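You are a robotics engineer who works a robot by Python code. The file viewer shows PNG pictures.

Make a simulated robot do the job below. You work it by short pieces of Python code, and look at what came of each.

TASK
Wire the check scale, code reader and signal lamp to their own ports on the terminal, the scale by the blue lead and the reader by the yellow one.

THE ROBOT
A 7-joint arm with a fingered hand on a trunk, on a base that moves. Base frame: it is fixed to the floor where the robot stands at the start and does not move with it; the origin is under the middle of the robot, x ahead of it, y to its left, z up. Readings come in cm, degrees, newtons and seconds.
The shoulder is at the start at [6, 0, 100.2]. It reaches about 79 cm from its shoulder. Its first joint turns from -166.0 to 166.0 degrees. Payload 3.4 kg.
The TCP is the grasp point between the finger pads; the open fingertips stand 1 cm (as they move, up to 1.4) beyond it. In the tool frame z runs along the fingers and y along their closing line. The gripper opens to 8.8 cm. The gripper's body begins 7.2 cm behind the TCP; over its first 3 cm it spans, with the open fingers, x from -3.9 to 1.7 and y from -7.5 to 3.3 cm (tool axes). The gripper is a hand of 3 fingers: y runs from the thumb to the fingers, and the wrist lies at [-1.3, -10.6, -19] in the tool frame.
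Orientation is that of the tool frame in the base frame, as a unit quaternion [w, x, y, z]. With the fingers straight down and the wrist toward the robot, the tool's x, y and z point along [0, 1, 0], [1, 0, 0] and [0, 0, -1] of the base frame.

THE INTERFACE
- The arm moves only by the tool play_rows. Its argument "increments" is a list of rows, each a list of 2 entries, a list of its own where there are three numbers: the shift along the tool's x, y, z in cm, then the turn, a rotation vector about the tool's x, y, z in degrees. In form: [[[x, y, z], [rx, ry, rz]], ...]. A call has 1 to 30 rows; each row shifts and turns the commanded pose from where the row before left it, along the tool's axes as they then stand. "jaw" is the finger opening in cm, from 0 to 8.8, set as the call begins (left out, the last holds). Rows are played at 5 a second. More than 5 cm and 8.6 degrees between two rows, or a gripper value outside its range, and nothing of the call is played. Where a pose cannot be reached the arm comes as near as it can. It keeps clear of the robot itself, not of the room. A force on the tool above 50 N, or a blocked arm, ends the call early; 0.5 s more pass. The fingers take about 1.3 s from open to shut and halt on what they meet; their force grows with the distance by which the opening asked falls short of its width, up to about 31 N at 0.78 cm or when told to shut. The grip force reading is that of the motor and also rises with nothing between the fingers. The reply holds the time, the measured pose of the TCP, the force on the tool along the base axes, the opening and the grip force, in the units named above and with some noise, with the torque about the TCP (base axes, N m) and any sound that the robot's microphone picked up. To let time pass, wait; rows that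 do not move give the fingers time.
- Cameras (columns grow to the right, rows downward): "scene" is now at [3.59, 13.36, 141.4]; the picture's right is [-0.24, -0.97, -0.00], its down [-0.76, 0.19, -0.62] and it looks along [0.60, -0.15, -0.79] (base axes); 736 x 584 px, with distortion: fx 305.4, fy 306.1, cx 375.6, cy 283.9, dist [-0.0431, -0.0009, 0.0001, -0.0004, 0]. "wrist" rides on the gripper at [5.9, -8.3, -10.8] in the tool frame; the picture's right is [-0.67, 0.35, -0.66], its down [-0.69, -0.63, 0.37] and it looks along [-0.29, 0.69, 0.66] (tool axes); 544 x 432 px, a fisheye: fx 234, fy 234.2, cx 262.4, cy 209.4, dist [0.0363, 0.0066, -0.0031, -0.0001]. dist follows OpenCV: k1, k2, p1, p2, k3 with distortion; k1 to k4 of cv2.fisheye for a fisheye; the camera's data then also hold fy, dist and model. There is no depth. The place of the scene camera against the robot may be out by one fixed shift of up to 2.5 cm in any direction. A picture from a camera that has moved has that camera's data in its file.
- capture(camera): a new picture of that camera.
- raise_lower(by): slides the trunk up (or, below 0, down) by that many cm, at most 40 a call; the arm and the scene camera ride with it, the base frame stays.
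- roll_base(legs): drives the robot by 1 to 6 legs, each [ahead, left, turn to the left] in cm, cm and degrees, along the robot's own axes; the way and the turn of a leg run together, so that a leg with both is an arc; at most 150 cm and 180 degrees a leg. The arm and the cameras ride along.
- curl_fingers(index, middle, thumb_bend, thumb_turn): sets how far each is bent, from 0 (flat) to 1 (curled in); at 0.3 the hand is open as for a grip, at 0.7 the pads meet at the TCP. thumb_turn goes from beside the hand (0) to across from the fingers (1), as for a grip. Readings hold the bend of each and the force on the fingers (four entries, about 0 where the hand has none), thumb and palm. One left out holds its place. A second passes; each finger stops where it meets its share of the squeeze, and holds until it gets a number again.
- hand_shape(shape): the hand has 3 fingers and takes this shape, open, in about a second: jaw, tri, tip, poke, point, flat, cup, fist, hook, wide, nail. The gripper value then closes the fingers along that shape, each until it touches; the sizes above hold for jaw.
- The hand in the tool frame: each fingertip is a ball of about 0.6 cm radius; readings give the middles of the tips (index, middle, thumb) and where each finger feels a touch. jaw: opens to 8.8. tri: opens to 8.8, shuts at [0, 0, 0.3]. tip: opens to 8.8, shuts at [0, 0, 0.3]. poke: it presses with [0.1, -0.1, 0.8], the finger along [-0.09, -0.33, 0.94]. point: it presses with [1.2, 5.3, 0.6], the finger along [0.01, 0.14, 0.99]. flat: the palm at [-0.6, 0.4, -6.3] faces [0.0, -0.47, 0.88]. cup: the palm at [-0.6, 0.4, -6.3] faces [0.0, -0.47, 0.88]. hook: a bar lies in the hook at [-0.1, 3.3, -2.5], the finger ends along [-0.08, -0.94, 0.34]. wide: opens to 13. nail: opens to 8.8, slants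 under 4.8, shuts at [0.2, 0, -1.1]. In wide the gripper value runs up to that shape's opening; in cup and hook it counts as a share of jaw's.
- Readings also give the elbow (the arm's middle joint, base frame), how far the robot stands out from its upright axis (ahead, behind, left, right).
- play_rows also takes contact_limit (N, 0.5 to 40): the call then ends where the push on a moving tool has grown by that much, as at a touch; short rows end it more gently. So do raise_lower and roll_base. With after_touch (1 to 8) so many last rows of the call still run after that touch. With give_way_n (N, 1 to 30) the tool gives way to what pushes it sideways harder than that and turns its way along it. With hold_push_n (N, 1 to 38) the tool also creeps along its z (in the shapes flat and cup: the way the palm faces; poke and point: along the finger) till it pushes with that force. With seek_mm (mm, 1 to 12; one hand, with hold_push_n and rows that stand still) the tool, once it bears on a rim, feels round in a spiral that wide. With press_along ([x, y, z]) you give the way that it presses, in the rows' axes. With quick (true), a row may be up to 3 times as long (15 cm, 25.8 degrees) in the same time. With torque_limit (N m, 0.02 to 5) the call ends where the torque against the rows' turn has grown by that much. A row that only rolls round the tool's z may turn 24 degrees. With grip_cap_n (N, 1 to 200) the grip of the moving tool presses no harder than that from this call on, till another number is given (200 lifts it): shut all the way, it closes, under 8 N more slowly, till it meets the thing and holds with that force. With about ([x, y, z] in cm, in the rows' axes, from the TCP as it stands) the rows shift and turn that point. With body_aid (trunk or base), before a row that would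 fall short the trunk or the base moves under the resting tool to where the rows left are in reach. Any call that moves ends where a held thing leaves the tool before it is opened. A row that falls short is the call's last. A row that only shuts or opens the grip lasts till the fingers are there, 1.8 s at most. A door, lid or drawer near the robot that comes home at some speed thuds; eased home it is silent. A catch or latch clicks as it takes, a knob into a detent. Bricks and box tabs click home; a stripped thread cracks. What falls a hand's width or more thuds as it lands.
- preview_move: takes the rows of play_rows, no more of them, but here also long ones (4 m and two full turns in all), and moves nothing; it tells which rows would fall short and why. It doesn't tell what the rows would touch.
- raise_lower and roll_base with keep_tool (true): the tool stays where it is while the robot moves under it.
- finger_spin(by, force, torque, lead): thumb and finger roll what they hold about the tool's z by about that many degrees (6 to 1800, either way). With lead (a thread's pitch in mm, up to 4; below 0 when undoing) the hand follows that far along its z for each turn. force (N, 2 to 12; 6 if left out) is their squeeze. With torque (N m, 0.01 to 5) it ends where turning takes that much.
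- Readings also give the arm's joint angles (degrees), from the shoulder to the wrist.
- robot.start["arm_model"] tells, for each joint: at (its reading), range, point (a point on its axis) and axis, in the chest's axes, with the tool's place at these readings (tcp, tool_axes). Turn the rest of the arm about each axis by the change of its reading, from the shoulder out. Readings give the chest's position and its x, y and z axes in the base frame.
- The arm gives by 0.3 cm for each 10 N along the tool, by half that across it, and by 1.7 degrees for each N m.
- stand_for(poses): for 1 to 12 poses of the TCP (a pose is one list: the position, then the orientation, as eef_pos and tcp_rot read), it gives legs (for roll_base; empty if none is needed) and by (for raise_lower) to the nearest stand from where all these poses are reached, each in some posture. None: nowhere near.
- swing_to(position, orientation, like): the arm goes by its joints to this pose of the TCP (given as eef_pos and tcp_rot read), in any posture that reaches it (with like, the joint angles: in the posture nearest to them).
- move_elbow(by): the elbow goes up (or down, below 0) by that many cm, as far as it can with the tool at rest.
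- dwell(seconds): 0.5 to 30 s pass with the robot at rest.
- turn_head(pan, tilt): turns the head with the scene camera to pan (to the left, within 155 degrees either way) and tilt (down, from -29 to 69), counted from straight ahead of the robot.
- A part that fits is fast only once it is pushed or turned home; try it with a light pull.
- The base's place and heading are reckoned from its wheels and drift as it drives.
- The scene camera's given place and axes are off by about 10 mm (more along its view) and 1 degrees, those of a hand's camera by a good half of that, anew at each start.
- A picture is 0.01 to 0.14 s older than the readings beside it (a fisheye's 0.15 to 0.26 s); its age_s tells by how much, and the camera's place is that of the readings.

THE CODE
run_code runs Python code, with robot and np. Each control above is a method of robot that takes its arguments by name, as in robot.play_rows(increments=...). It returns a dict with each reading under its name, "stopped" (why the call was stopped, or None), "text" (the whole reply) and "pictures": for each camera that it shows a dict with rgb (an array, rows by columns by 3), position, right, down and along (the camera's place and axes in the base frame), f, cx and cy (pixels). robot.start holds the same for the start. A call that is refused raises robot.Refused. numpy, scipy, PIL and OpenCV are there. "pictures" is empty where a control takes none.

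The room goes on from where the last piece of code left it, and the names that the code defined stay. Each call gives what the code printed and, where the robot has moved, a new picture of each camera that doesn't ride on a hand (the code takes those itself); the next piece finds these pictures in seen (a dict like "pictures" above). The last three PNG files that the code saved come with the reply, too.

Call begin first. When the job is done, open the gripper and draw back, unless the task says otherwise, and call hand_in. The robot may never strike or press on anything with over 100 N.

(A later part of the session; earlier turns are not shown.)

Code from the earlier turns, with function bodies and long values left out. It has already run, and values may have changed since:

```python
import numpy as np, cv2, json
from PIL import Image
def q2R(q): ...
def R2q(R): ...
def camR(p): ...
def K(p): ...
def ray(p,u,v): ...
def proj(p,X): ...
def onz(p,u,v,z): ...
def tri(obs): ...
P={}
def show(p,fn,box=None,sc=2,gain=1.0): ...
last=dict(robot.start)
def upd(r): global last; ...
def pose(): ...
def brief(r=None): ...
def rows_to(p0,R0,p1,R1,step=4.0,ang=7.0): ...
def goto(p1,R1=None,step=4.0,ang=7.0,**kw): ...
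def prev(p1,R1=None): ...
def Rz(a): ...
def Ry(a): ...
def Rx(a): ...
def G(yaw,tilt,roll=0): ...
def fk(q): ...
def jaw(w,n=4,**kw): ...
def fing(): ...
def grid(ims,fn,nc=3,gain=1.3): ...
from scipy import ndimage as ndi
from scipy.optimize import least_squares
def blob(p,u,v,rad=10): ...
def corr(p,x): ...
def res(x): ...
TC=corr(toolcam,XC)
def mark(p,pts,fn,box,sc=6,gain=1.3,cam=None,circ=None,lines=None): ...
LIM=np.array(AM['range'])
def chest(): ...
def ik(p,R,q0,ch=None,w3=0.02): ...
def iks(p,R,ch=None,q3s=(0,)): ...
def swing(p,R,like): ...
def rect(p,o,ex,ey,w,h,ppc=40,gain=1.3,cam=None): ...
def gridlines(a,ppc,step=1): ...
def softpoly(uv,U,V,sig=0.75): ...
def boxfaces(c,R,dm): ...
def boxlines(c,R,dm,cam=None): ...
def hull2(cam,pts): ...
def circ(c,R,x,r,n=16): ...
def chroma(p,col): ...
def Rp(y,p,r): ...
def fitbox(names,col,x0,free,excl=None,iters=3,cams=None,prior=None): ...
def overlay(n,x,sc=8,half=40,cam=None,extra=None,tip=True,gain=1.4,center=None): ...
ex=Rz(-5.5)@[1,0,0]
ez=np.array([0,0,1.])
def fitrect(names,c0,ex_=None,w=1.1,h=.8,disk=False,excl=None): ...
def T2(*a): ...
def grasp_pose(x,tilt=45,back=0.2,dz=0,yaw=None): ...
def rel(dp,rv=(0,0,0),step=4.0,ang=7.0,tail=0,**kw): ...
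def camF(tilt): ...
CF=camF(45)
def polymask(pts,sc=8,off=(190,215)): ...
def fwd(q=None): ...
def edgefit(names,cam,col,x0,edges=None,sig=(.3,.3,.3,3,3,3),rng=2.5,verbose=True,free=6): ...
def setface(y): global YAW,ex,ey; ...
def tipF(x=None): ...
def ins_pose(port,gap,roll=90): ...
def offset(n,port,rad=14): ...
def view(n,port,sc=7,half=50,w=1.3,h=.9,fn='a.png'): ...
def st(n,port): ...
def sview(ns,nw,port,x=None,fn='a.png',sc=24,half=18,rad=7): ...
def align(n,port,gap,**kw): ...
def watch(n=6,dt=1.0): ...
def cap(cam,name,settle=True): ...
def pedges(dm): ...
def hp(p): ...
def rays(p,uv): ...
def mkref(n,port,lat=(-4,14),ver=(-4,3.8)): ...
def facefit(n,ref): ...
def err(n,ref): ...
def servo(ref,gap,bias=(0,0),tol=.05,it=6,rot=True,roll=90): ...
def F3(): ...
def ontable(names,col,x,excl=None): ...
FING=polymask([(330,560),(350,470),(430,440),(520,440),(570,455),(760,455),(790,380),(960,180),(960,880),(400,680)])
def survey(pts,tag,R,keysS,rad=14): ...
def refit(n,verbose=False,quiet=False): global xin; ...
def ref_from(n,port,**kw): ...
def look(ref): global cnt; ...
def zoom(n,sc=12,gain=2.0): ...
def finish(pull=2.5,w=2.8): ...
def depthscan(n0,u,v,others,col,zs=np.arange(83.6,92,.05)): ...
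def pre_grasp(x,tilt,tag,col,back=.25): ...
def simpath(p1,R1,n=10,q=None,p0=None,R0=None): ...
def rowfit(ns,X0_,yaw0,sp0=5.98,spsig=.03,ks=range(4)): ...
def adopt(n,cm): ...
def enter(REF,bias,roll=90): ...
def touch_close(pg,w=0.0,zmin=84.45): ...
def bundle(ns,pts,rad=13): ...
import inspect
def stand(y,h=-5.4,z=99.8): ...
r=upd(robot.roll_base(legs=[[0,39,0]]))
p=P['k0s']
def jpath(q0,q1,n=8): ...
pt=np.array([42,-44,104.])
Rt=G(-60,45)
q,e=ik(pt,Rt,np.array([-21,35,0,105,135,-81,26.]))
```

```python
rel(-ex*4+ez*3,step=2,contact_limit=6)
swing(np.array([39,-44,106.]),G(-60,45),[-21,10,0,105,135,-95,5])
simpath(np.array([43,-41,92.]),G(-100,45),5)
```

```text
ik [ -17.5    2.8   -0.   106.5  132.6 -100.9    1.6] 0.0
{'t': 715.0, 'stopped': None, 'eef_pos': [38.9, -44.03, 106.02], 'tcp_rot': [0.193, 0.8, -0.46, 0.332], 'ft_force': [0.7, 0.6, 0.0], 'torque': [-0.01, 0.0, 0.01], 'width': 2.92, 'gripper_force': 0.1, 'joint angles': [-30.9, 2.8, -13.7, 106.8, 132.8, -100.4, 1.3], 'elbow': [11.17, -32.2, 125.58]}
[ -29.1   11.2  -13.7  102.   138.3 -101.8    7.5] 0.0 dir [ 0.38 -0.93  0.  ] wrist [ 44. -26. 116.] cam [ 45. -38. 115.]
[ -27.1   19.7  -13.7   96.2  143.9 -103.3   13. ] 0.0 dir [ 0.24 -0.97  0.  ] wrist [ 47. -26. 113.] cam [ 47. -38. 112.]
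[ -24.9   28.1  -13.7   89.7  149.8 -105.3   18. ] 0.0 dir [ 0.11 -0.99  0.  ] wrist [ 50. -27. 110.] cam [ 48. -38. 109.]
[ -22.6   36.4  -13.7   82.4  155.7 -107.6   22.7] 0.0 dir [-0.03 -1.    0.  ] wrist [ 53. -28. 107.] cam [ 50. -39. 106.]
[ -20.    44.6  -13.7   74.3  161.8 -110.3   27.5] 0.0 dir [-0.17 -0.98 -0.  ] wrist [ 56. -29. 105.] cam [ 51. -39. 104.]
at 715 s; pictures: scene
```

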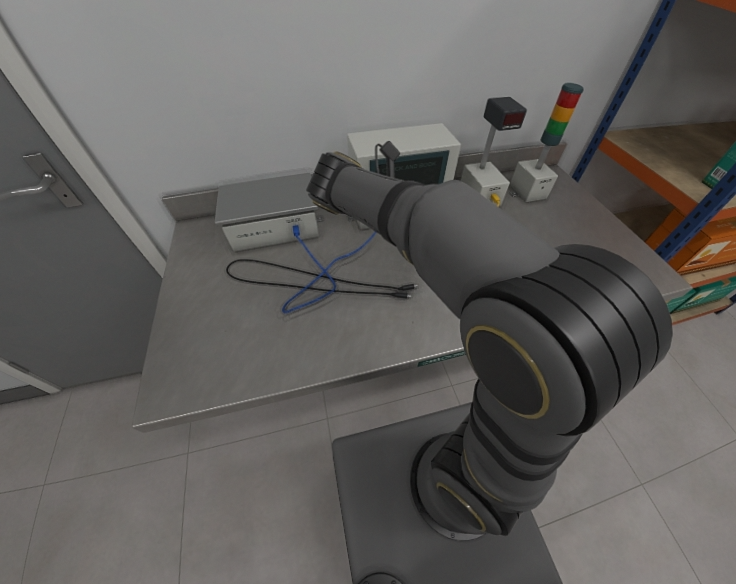

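```python
q,e=ik(np.array([44.3,-41.5,84.6]),G(-100,45),np.array([-20,50,-13,74,160,-108,30.]));c,Rc=chest();print(q,e,(fk(q)[2]@Rc.T+c).round(0), LIM.T)
goto([41,-39,91],G(-90,45),step=2,ang=4,contact_limit=6);brief();cap('wrist','k1')
show(P['k1'],'a.png',None,2,1.2)
Image.fromarray(gridlines(rect(P['k1'],[43,-41,84.1],[0,-1,0],[-1,0,0],14,10,80),80)).save('b.png')
```

```text
[ -18.4   55.5  -13.    69.8  163.7 -104.2   29.6] 0.0 [[  7. -34.  84.]
 [  7. -34. 100.]
 [ 13. -32. 104.]
 [ 30. -29. 112.]
 [ 40. -29. 109.]
 [ 57. -29.  97.]
 [ 52. -32.  93.]] [[-164.  -84. -147.    2. -164. -115. -172.]
 [ 164.  118.  147.  147.  164.  115.  172.]]
{'t': 722.1, 'stopped': None, 'eef_pos': [40.99, -39.08, 90.98], 'tcp_rot': [0.271, 0.654, -0.653, 0.27], 'ft_force': [-0.5, -0.5, -0.3], 'torque': [0.01, 0.02, 0.0], 'width': 2.92, 'gripper_force': 0.1, 'joint angles': [-26.2, 37.7, -12.9, 87.9, 158.1, -102.4, 27.5], 'elbow': [24.34, -27.61, 118.28]}
at 723 s; pictures: scene, a.png, b.png
```

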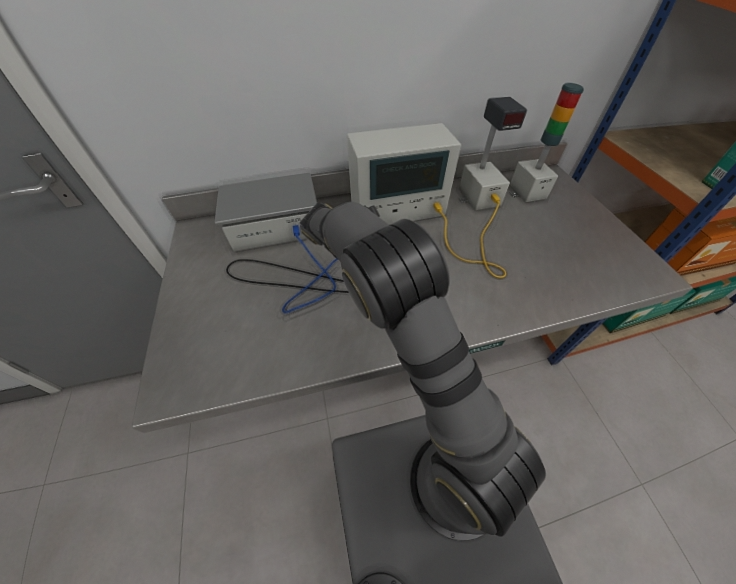

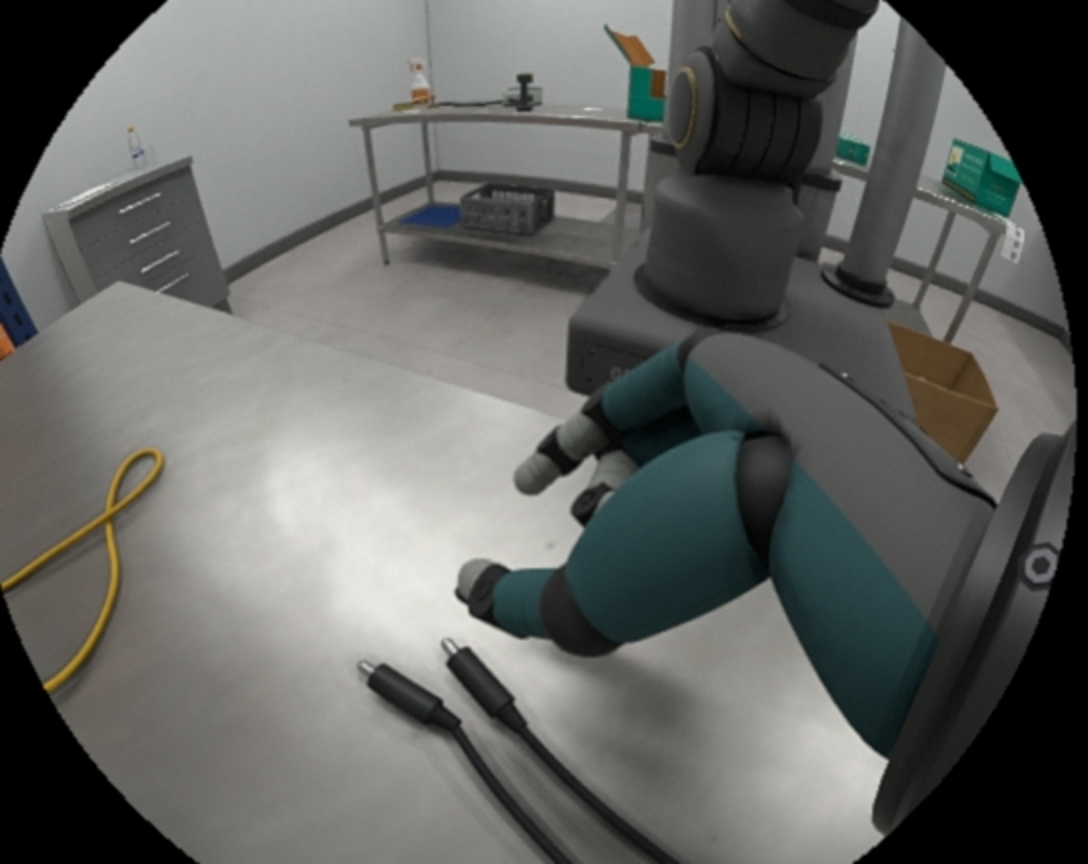

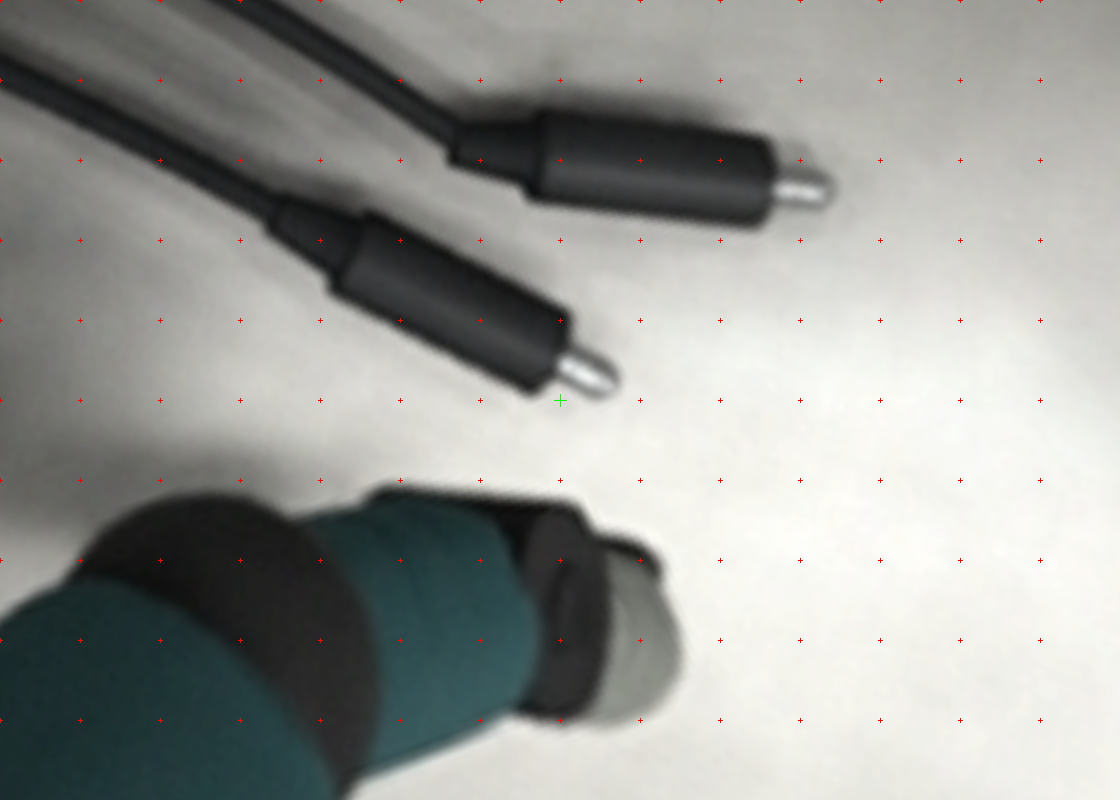

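```python
CD=[2.9,.55,.8,.275]  # L, r, pin length, pin r
def cdir(x): return Rz(x[3])@Ry(-x[4])@np.array([1.,0,0])
def ccont(x,cam,D=None):
    L,r,lp,rp=D or CD;c=np.array(x[:3]);a=cdir(x);out=[];nrm=[];kind=[]
    v=c-cam['position'];v/=np.linalg.norm(v);n=np.cross(a,v);n/=np.linalg.norm(n);m=np.cross(a,n)
    for sg in(1,-1):
        for s in np.linspace(-L/2+.2,L/2-.2,12): out.append(c+s*a+sg*r*n);nrm.append(sg*n);kind.append(0)
    for e in(1,-1):
        ce=c+e*a*L/2;w=ce-cam['position'];w/=np.linalg.norm(w);t=np.cross(w,n);t*=np.sign(t@a)*e
        mm=m*np.sign(m@t)
        for ph in np.radians([-50,-40,40,50] if e<0 else [-50,-40,-20,0,20,40,50]):
            out.append(ce+r*(np.cos(ph)*mm+np.sin(ph)*n));tg=-np.sin(ph)*mm+np.cos(ph)*n;nn=np.cross(w,tg);nrm.append(nn*np.sign(nn@t)/np.linalg.norm(nn));kind.append(1 if abs(ph)>.5 else 2)
    return np.array(out),np.array(nrm),np.array(kind)
def cedges(p,cam,x,rng,D=None):
    lum=p['rgb'].astype(float).mean(2);X,N,K=ccont(x,cam,D);uv=proj(cam,X);n2=proj(cam,X+.05*N)-uv;n2/=np.linalg.norm(n2,axis=1)[:,None]
    s=np.arange(-rng-2.5,rng+2.51,.1);M=[]
    for i in range(len(X)):
        t=np.array([-n2[i,1],n2[i,0]]);q=uv[i]+s[None,:,None]*n2[i]+np.array([-.7,0,.7])[:,None,None]*t
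        pr=ndi.map_coordinates(lum,[q[...,1],q[...,0]],order=3,mode='nearest').mean(0);g=ndi.gaussian_filter1d(pr,4,order=1,mode='nearest')*10;g[np.abs(s)>rng]=0;k=g.argmax()
        if abs(s[k])>rng-.15: continue
        lo,hi=pr[k-22],pr[k+22]
        if hi<lo*1.45+6 or g[k]<5: continue
        M.append((i,uv[i]+s[k]*n2[i],n2[i],K[i]))
    return M
def cfit(names,x0,sig,cam=None,rngs=(5,3,2),dims=False,ex=None,verbose=True):
    x=np.array(x0,float);xp=x.copy();D=list(CD)
    for rng in rngs:
        Ms=[(cam or P[n],[m for m in cedges(P[n],cam or P[n],x,rng,D) if ex is None or not ex[int(round(m[1][1])),int(round(m[1][0]))]]) for n in names]
        def f(z):
            Dz=[z[5],z[6]]+CD[2:] if dims else D;o=[]
            for cm,M in Ms:
                uv=proj(cm,ccont(z,cm,Dz)[0]);o+=[(uv[i]-e)@n/(.4 if k<2 else .7) for i,e,n,k in M]
            return np.r_[o,(z[:5]-xp)/np.array(sig)]
        s=least_squares(f,np.r_[x,D[:2]] if dims else x,loss='soft_l1');x=s.x[:5]
        if dims: D[:2]=s.x[5:7]
    cfit.M=Ms;cfit.rms=np.sqrt(np.mean(s.fun[:-5]**2))*.4
    if verbose: print('cfit',x.round(2),np.round(D,2),'n',[len(M) for _,M in Ms],'rms px',round(cfit.rms,2))
    return x
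def cover(n,x,cam=None,half=36,sc=10,gain=1.6,M=None,extra=None,center=None):
    p=P[n];cam=cam or p;a=cdir(x);c=np.array(x[:3]);L,r,lp,rp=CD;u,v=proj(cam,c if center is None else center)[0].astype(int)
    u=min(max(u,half),p['rgb'].shape[1]-half);v=min(max(v,half),p['rgb'].shape[0]-half);box=(u-half,v-half,u+half,v+half)
    im=cv2.resize(np.clip(p['rgb'].astype(float)*gain,0,255).astype(np.uint8)[box[1]:box[3],box[0]:box[2]],None,fx=sc,fy=sc,interpolation=cv2.INTER_CUBIC)
    f=lambda uv:np.round((np.array(uv)-box[:2]+.5)*sc-.5).astype(np.int32)
    n1=np.cross(a,[.1,.2,1]);n1/=np.linalg.norm(n1);n2=np.cross(a,n1);ph=np.linspace(0,6.283,40)[:,None];cir=np.cos(ph)*n1+np.sin(ph)*n2
    for pts in(np.r_[c-a*L/2+r*cir,c+a*L/2+r*cir],np.vstack([c+a*L/2+rp*cir]+[c+a*(L/2+lp-rp+rp*np.sin(t))+rp*np.cos(t)*cir for t in np.linspace(0,1.5,6)])):
        cv2.polylines(im,[cv2.convexHull(f(proj(cam,pts)))],True,(255,0,0),1,cv2.LINE_AA)
    for m in (M or []): cv2.circle(im,tuple(map(int,f(m[1]))),2,(0,255,0),-1)
    for pl in (extra or []): cv2.polylines(im,[f(proj(cam,pl))],True,(255,255,0),1,cv2.LINE_AA)
    return im
rel([0,0,3],contact_limit=5)
r=upd(robot.roll_base(legs=[[0,8,0]])); print(r['stopped'],r['robot x, y, heading'])
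goto([42,-38.5,90],G(-95,45),step=2,ang=4,contact_limit=6);cap('wrist','k2')
goto([38,-42,88.5],G(-95,45),step=2,ang=4,contact_limit=6);cap('wrist','k3')
goto([43.5,-37,88.5],G(-95,45),step=2,ang=4,contact_limit=6);cap('wrist','k4');brief()
xA=np.array([45.9,-42.15,84.13,-97,0]);xB=np.array([44.2,-39.65,84.13,-118,0])
ims=[]
for n in['k1','k2','k3','k4']:
    xa=cfit([n],xA,(1,1,.01,10,.1),rngs=(7,4,2),dims=True);ims.append(cover(n,xa,M=cfit.M[0][1],sc=7))
grid(ims,'a.png',2,1)
```

```text
None [1.42, -25.03, -5.5]
{'t': 737.1, 'stopped': None, 'eef_pos': [43.52, -37.07, 88.64], 'tcp_rot': [-0.282, -0.625, 0.68, -0.259], 'ft_force': [-0.5, 0.1, -0.1], 'torque': [0.0, 0.02, 0.0], 'width': 2.92, 'gripper_force': 0.0, 'joint angles': [-17.2, 44.7, -13.5, 81.4, 156.8, -100.1, 24.2], 'elbow': [28.02, -22.2, 115.86]}
cfit [ 45.91 -42.06  84.13 -97.27  -0.  ] [2.76 0.61 0.8  0.28] n [31] rms px 0.15
cfit [  46.03  -41.8    84.13 -103.31   -0.  ] [3.12 0.69 0.8  0.28] n [31] rms px 0.78
cfit [ 46.08 -41.91  84.13 -96.65   0.  ] [2.77 0.7  0.8  0.28] n [30] rms px 0.24
cfit [  45.97  -41.85   84.13 -100.74   -0.  ] [3.05 0.69 0.8  0.28] n [30] rms px 0.78
at 737 s; pictures: scene, a.png
```

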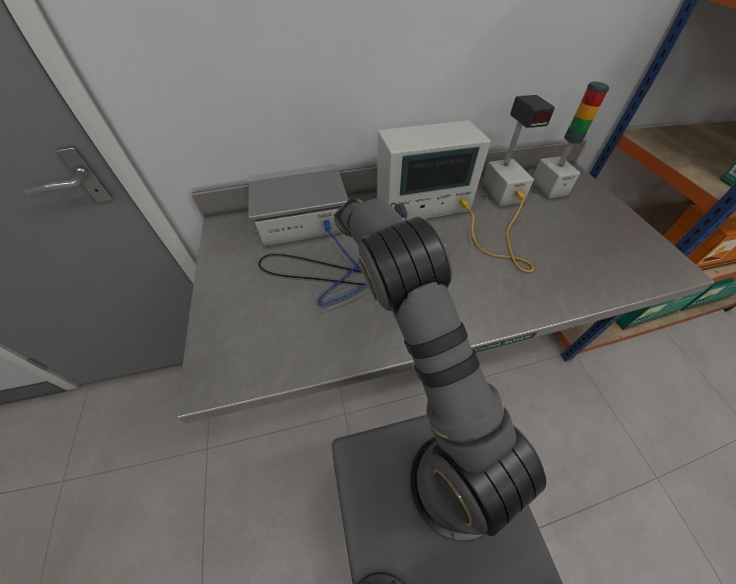

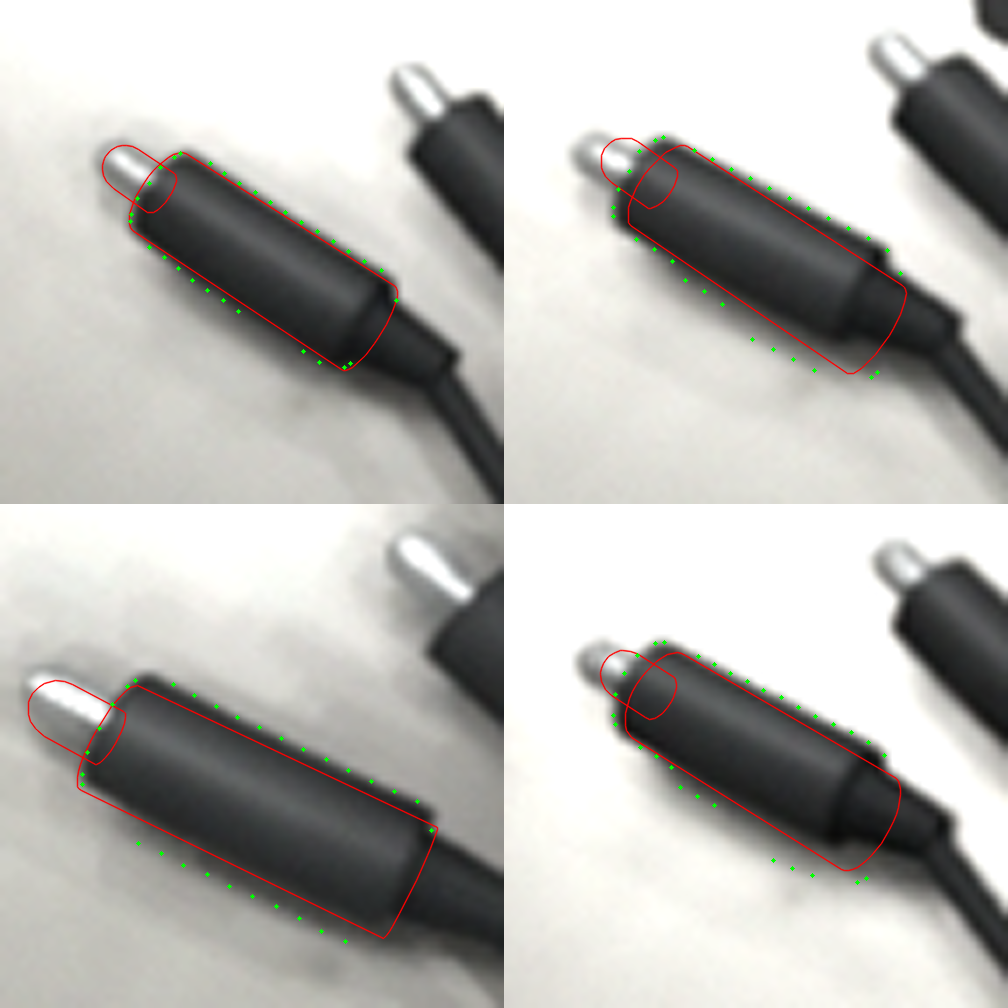

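```python
def cedges(p,cam,x,rng,D=None):
    lum=p['rgb'].astype(float).mean(2);X,N,K=ccont(x,cam,D);uv=proj(cam,X);n2=proj(cam,X+.05*N)-uv;n2/=np.linalg.norm(n2,axis=1)[:,None]
    s=np.arange(-rng-2.5,rng+2.51,.1);M=[]
    for i in range(len(X)):
        t=np.array([-n2[i,1],n2[i,0]]);q=uv[i]+s[None,:,None]*n2[i]+np.array([-.7,0,.7])[:,None,None]*t
        pr=np.maximum(ndi.map_coordinates(lum,[q[...,1],q[...,0]],order=3,mode='nearest').mean(0),3)
        g=ndi.gaussian_filter1d(np.log(pr+5),5,order=1,mode='nearest')*10;g[np.abs(s)>rng]=0;k=g.argmax()
        if abs(s[k])>rng-.15 or g[k]<.13: continue
        lo,hi=pr[k-18],pr[k+22]
        if hi<lo*1.4+4: continue
        seg=pr[k-18:k+23];j=np.argmax(seg>(lo+hi)/2*.5+.5*np.sqrt(lo*hi))
        M.append((i,uv[i]+s[k-18+j]*n2[i],n2[i],K[i]))
    return M
CD=[2.8,.55,.9,.275]
xA=np.array([46.0,-42.15,84.13,-97,0]);ims=[]
for n in['k1','k2','k3','k4']:
    xa=cfit([n],xA,(1,1,.01,10,.1),rngs=(4,2.5,2),dims=True);xa=cfit([n],xa,(1,1,.01,10,.1),rngs=(2,2));ims.append(cover(n,xa,M=cfit.M[0][1],sc=7,gain=1.3))
grid(ims,'a.png',2,1)
xA=cfit(['k2','k3','k4'],xa,(1,1,1,10,10),rngs=(3,2),dims=True)
xB=cfit(['k2','k3','k4'],[44.3,-39.75,84.13,-118,0],(1,1,1,10,10),rngs=(4,3,2),dims=True)
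```

```text
cfit [ 45.91 -42.04  84.13 -97.33  -0.  ] [2.79 0.61 0.9  0.28] n [35] rms px 0.15
cfit [ 45.91 -42.04  84.13 -97.54   0.  ] [2.8  0.55 0.9  0.28] n [35] rms px 0.69
cfit [ 45.92 -42.    84.13 -97.53  -0.  ] [2.76 0.61 0.9  0.28] n [35] rms px 0.17
cfit [ 45.92 -42.01  84.13 -97.8    0.  ] [2.8  0.55 0.9  0.28] n [34] rms px 0.71
cfit [ 45.99 -42.1   84.13 -98.4   -0.  ] [2.41 0.65 0.9  0.28] n [30] rms px 0.7
cfit [ 46.11 -42.02  84.13 -91.35  -0.  ] [2.8  0.55 0.9  0.28] n [10] rms px 0.84
cfit [ 45.86 -42.06  84.13 -97.5   -0.  ] [2.75 0.61 0.9  0.28] n [35] rms px 0.22
cfit [ 4.585e+01 -4.205e+01  8.413e+01 -9.746e+01  1.000e-02] [2.8  0.55 0.9  0.28] n [35] rms px 0.75
cfit [ 45.99 -41.87  84.5  -97.8   -2.09] [2.72 0.6  0.9  0.28] n [35, 26, 35] rms px 0.24
cfit [  44.38  -39.46   84.57 -117.82   -3.14] [2.71 0.58 0.9  0.28] n [35, 29, 26] rms px 0.24
at 737 s; pictures: a.png
```

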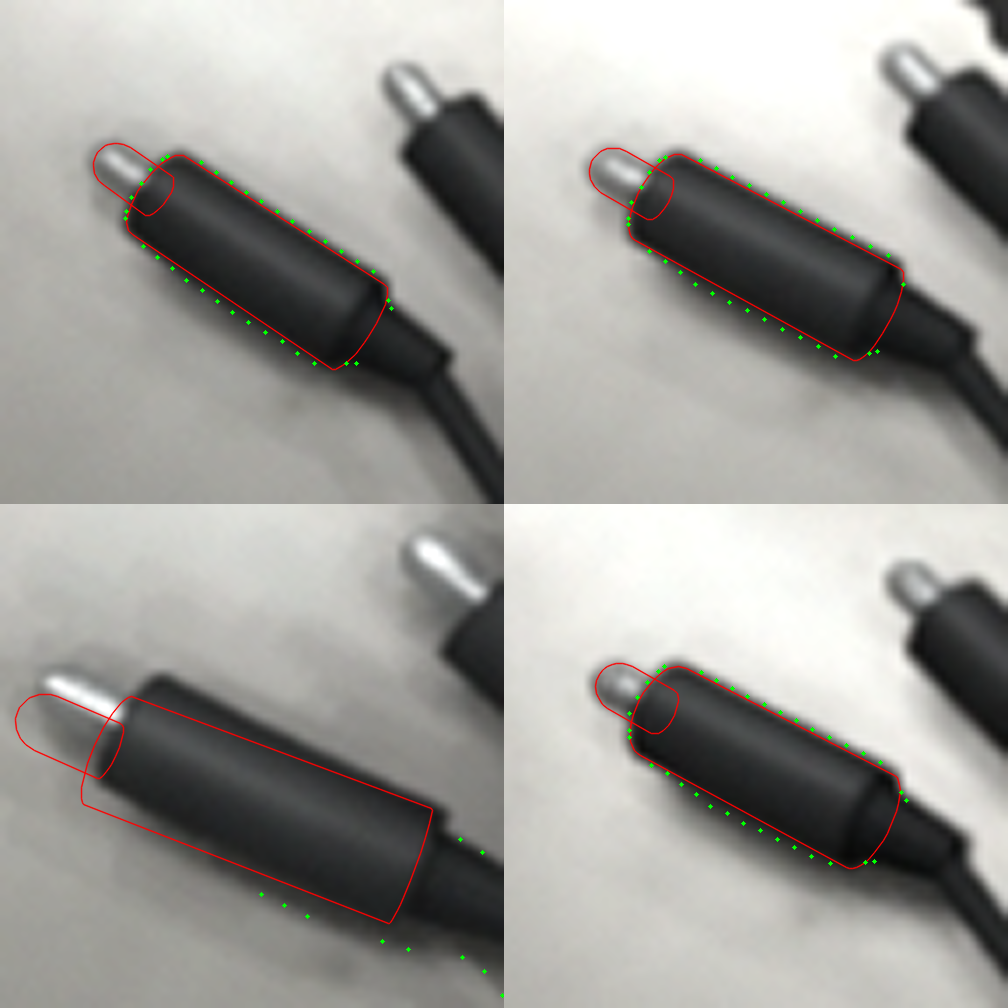

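```python
CD=[2.75,.56,.9,.275]
xA=np.array([45.9,-42.03,84.14,-97.5,0])
jaw(2.1,5)
pg,Rg=grasp_pose(xA,45,back=-0.85);print(pg)
goto(pg+[0,0,3.0],Rg,step=1.5,contact_limit=4)
goto(pg+[0,0,1.4],Rg,step=.5,contact_limit=3);brief();fing()
cap('wrist','k5');x5=cfit(['k5'],xA,(1,1,.01,10,.1),rngs=(3,2),ex=FING);grid([cover('k5',xA,half=50,sc=8),cover('k5',x5,half=50,sc=8,M=cfit.M[0][1])],'a.png',2,1)
```

```text
[ 45.8241252  -42.60632633  84.3379899 ]
{'t': 742.8, 'stopped': None, 'eef_pos': [45.8, -42.57, 85.79], 'tcp_rot': [-0.288, -0.608, 0.695, -0.254], 'ft_force': [0.1, 0.3, -0.3], 'torque': [-0.01, 0.02, 0.02], 'width': 2.29, 'gripper_force': 0.2, 'joint angles': [-9.7, 54.6, -14.4, 69.4, 155.8, -99.5, 20.1], 'elbow': [30.53, -24.85, 112.46]}
{'shape': 'tip', 'width': 2.29, 'gripper_force': 0.2, 'bend': [0.6, 0.93, 0.6, 1.0], 'finger forces': [0.1, 0.1, 0.1, 0.0, 0.0, 0.1], 'fingertips': [[-0.03, 1.63, 0.34], [-0.69, -0.31, -3.99], [0.03, -1.68, 0.2]]} {}
cfit [ 45.7  -41.93  84.14 -96.87  -0.  ] [2.75 0.56 0.9  0.28] n [11] rms px 0.08
at 743 s; pictures: scene, a.png
```

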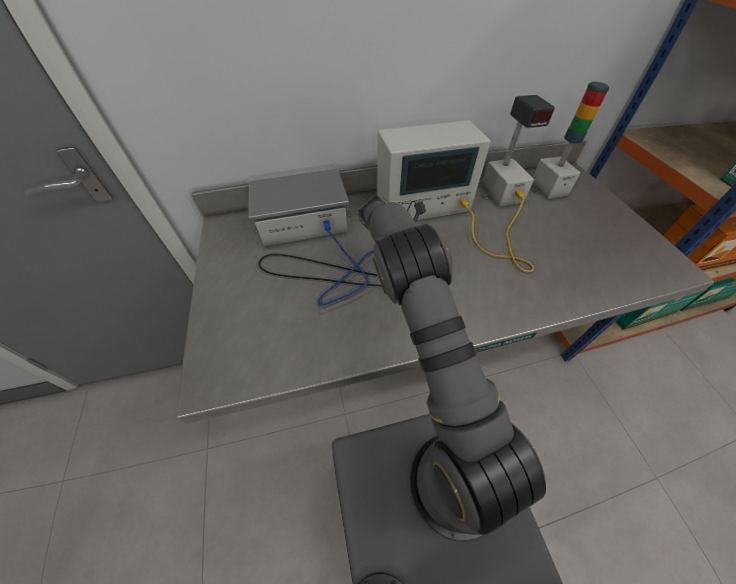

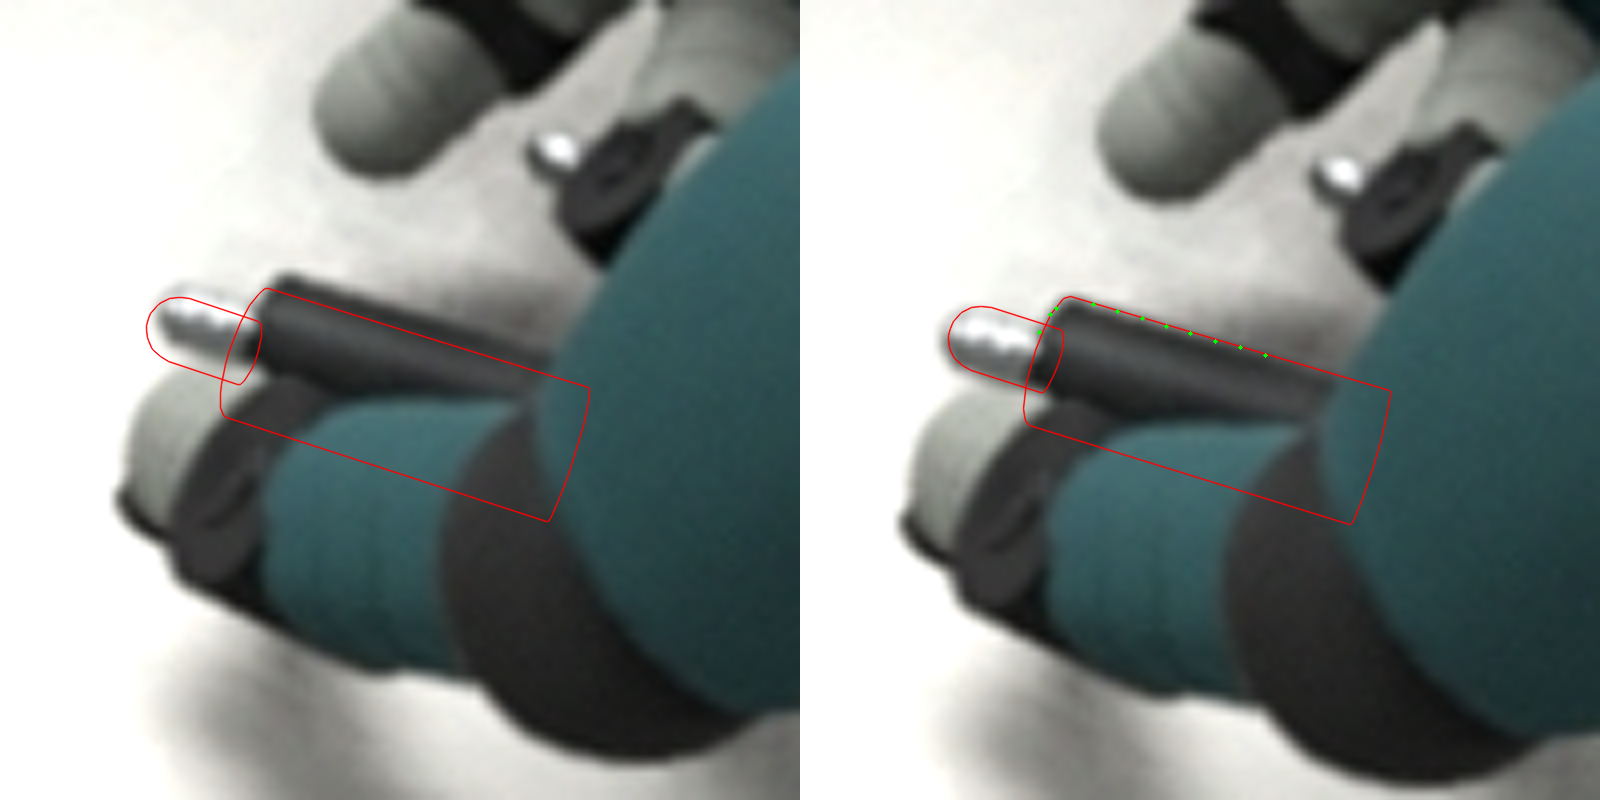

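```python
xA=np.array([45.77,-41.95,84.14,-97.5,0])
pg,Rg=grasp_pose(xA,45,back=-0.75)
d=pg-pose()[0];d[2]=0;rel(d)
r=rel([0,0,84.3-pose()[0][2]],step=.1,contact_limit=2,tail=2);print('at',last['eef_pos'],last.get('touch'),last['ft_force'],last['width']);fing()
cap('wrist','k6');grid([cover('k6',xA,half=50,sc=8)],'a.png',1,1)
```

```text
STOP stopped in row 16: the force on the tool changed by as much as was asked; the commanded pose now lies on the row's line, as far along as the tool got
at [45.84, -42.47, 84.45] [[0.0, 0.65, 0.13], None, [-0.03, -0.61, 0.08]] [0.7, 0.2, -0.2] 1.99
{'shape': 'tip', 'width': 1.99, 'gripper_force': 8.1, 'bend': [0.68, 0.95, 0.63, 1.0], 'finger forces': [3.2, 0.1, 0.0, 0.0, 3.3, 0.1], 'fingertips': [[0.08, 0.96, 0.09], [-0.62, -0.29, -4.36], [0.04, -1.02, 0.05]]} {'touch': [[0.0, 0.65, 0.13], None, [-0.03, -0.61, 0.08]]}
at 748 s; pictures: scene, a.png
```

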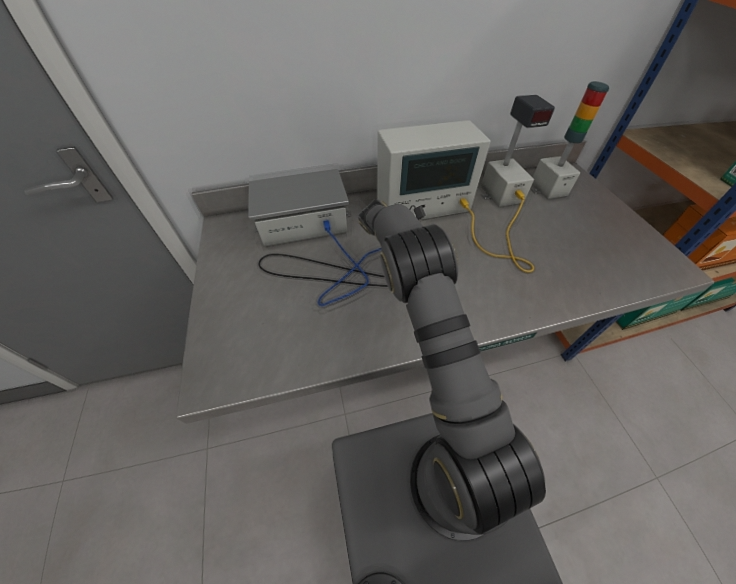

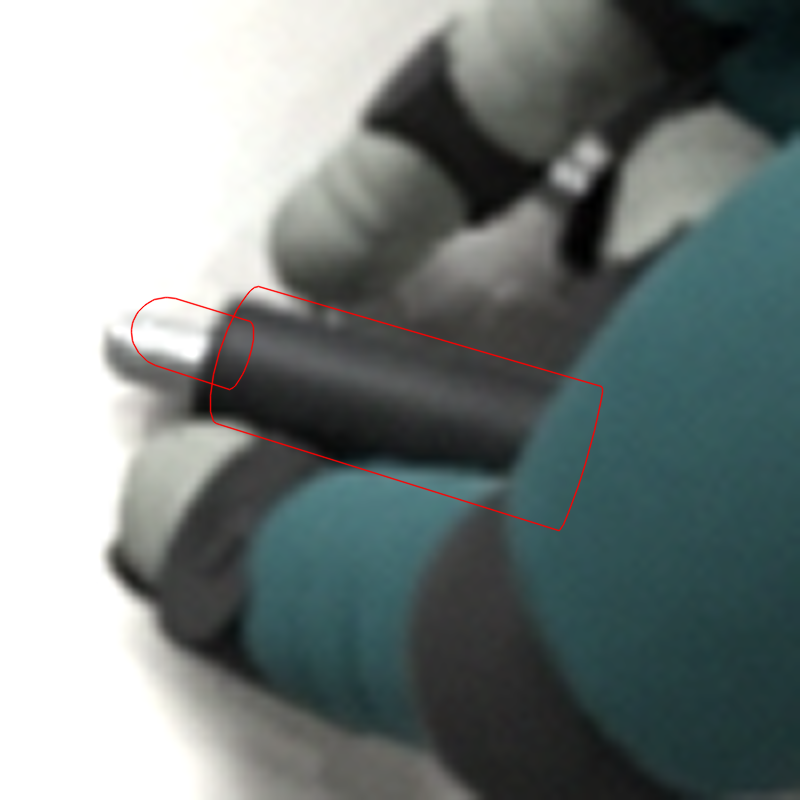

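```python
fing();brief()
jaw(0,8,grip_cap_n=5);fing();brief();cap('wrist','k7');fing()
grid([cover('k6',xA,half=50,sc=8),cover('k7',xA,half=50,sc=8)],'a.png',2,1)
```

```text
{'shape': 'tip', 'width': 2.04, 'gripper_force': 0.1, 'bend': [0.62, 0.97, 0.62, 1.0], 'finger forces': [0.0, 0.0, 0.0, 0.1, 0.0, 0.1], 'fingertips': [[-0.04, 1.43, 0.35], [-0.69, -0.34, -4.53], [0.05, -1.47, 0.23]]} {}
{'t': 748.0, 'stopped': None, 'eef_pos': [45.87, -42.6, 84.56], 'tcp_rot': [-0.287, -0.608, 0.695, -0.254], 'ft_force': [-0.2, -0.7, 0.3], 'torque': [-0.04, 0.0, 0.0], 'width': 2.04, 'gripper_force': 0.1, 'joint angles': [-6.2, 55.7, -8.7, 69.0, 152.5, -99.5, 23.0], 'elbow': [30.86, -26.02, 111.81]}
{'shape': 'tip', 'width': 0.77, 'gripper_force': 2.7, 'bend': [0.65, 0.96, 0.66, 1.0], 'finger forces': [3.4, 0.1, 0.0, 0.0, 3.0, 0.1], 'fingertips': [[0.03, 1.0, 0.37], [-0.73, -0.34, -4.45], [0.0, -1.01, 0.21]]} {'touch': [[0.02, 0.64, 0.44], None, [0.02, -0.62, 0.37]]}
{'t': 750.4, 'stopped': None, 'eef_pos': [45.85, -42.6, 84.58], 'tcp_rot': [-0.287, -0.607, 0.696, -0.255], 'ft_force': [0.0, 0.9, 0.5], 'torque': [0.01, -0.03, 0.01], 'width': 0.77, 'gripper_force': 2.7, 'joint angles': [-6.2, 55.7, -8.7, 69.0, 152.5, -99.5, 23.0], 'elbow': [30.86, -26.02, 111.81]}
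{'shape': 'tip', 'width': 0.77, 'gripper_force': 3.0, 'bend': [0.65, 0.96, 0.66, 1.0], 'finger forces': [3.4, 0.0, 0.0, 0.1, 3.0, 0.0], 'fingertips': [[0.03, 1.0, 0.37], [-0.73, -0.34, -4.45], [0.0, -1.01, 0.21]]} {'touch': [[-0.03, 0.63, 0.35], None, [0.03, -0.68, 0.35]]}
at 751 s; pictures: scene, a.png
```

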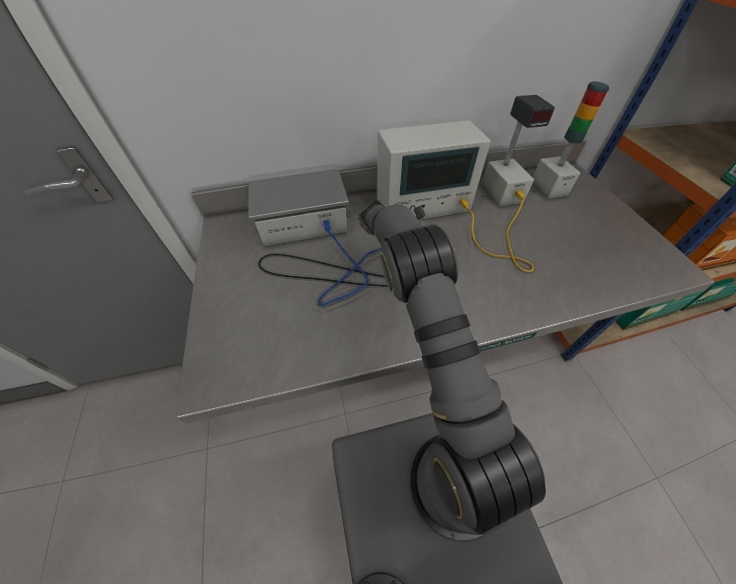

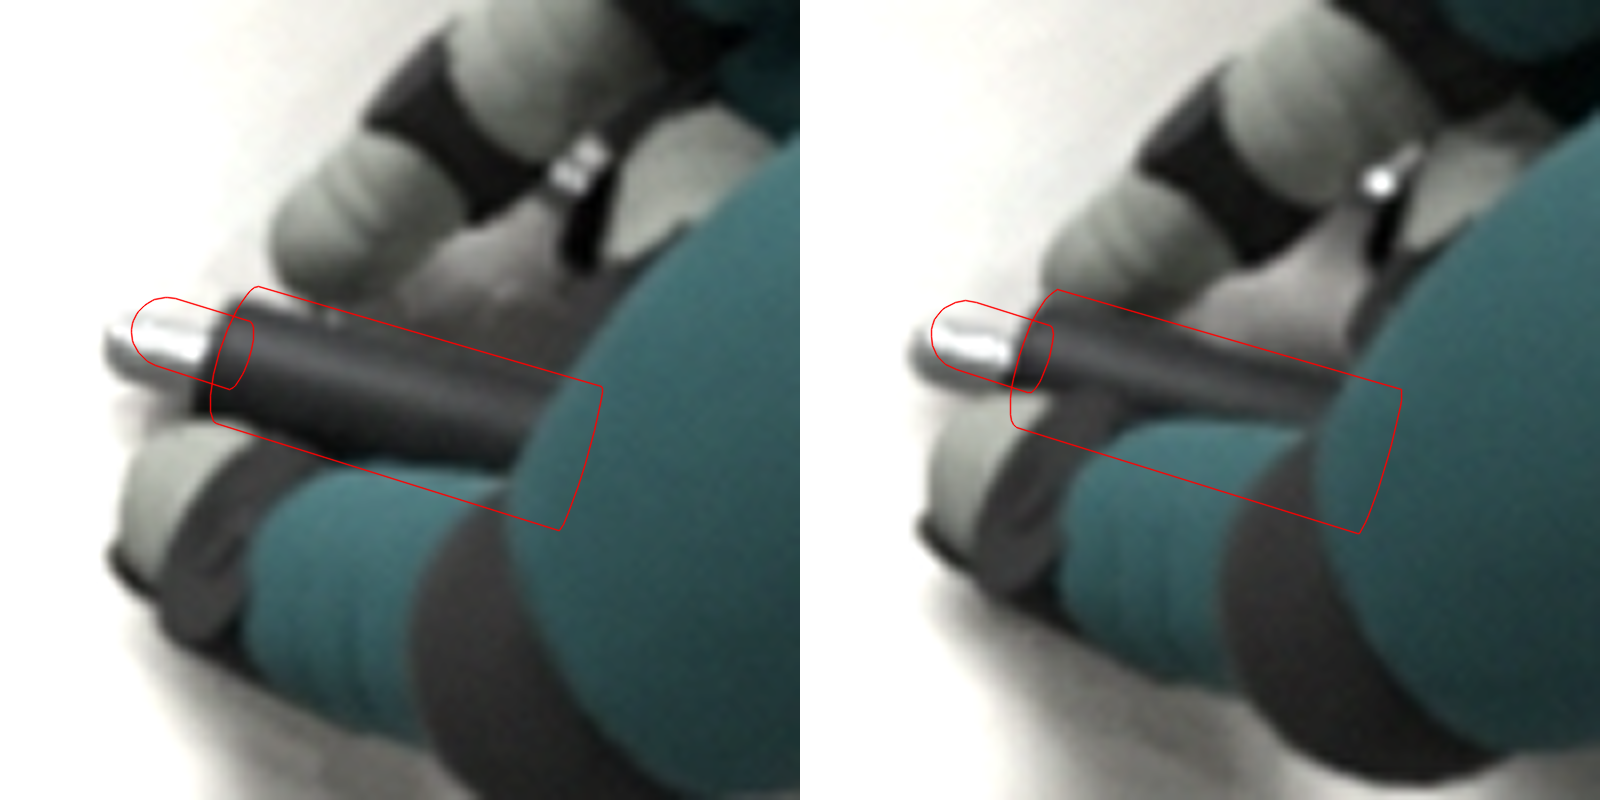

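```python
jaw(0,5,grip_cap_n=10);fing()
rel([0,0,.8],step=.4);fing();cap('wrist','k8')
goto([49.5,-45.5,85.4],G(-50,45),step=1,ang=5,contact_limit=3);brief();fing();cap('wrist','k9')
def cin(n,x=None,**kw):
    x=cx if x is None else x
    return cover(n,x,cam=CF,**kw)
cx=np.array([-.5,0,-.2,0,0.])
print(CF['position'])
grid([cin('k8',half=50,sc=8),cin('k9',half=50,sc=8)],'a.png',2,1);show(P['k9'],'b.png',None,2)
```

```text
{'shape': 'tip', 'width': 0.86, 'gripper_force': 4.7, 'bend': [0.66, 0.98, 0.66, 1.0], 'finger forces': [4.5, 0.0, 0.0, 0.0, 4.2, 0.0], 'fingertips': [[0.13, 0.97, 0.33], [-0.77, -0.33, -4.67], [0.09, -1.06, 0.18]]} {'touch': [[-0.04, 0.55, 0.36], None, [0.03, -0.61, 0.36]]}
{'shape': 'tip', 'width': 0.86, 'gripper_force': 4.5, 'bend': [0.66, 0.99, 0.66, 1.0], 'finger forces': [4.2, 0.0, 0.0, 0.0, 4.1, 0.1], 'fingertips': [[0.13, 0.97, 0.33], [-0.77, -0.33, -4.67], [0.09, -1.06, 0.18]]} {'touch': [[0.0, 0.54, 0.41], None, [-0.04, -0.64, 0.39]]}
{'t': 755.8, 'stopped': None, 'eef_pos': [49.39, -45.45, 85.43], 'tcp_rot': [0.163, 0.838, -0.391, 0.344], 'ft_force': [-0.1, 1.0, 0.1], 'torque': [0.02, -0.02, -0.01], 'width': 0.86, 'gripper_force': 4.4, 'joint angles': [-10.2, 35.9, -8.9, 102.8, 121.5, -64.4, 10.8], 'elbow': [25.42, -24.6, 119.0]}
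{'shape': 'tip', 'width': 0.86, 'gripper_force': 4.4, 'bend': [0.66, 0.99, 0.66, 1.0], 'finger forces': [3.8, 0.0, 0.1, 0.0, 3.8, 0.0], 'fingertips': [[0.13, 0.97, 0.33], [-0.77, -0.33, -4.67], [0.09, -1.06, 0.18]]} {'touch': [[-0.07, 0.59, 0.37], None, [0.03, -0.6, 0.48]]}
[-3.14255374  7.34592024 11.53019385]
at 756 s; pictures: scene, a.png, b.png
```

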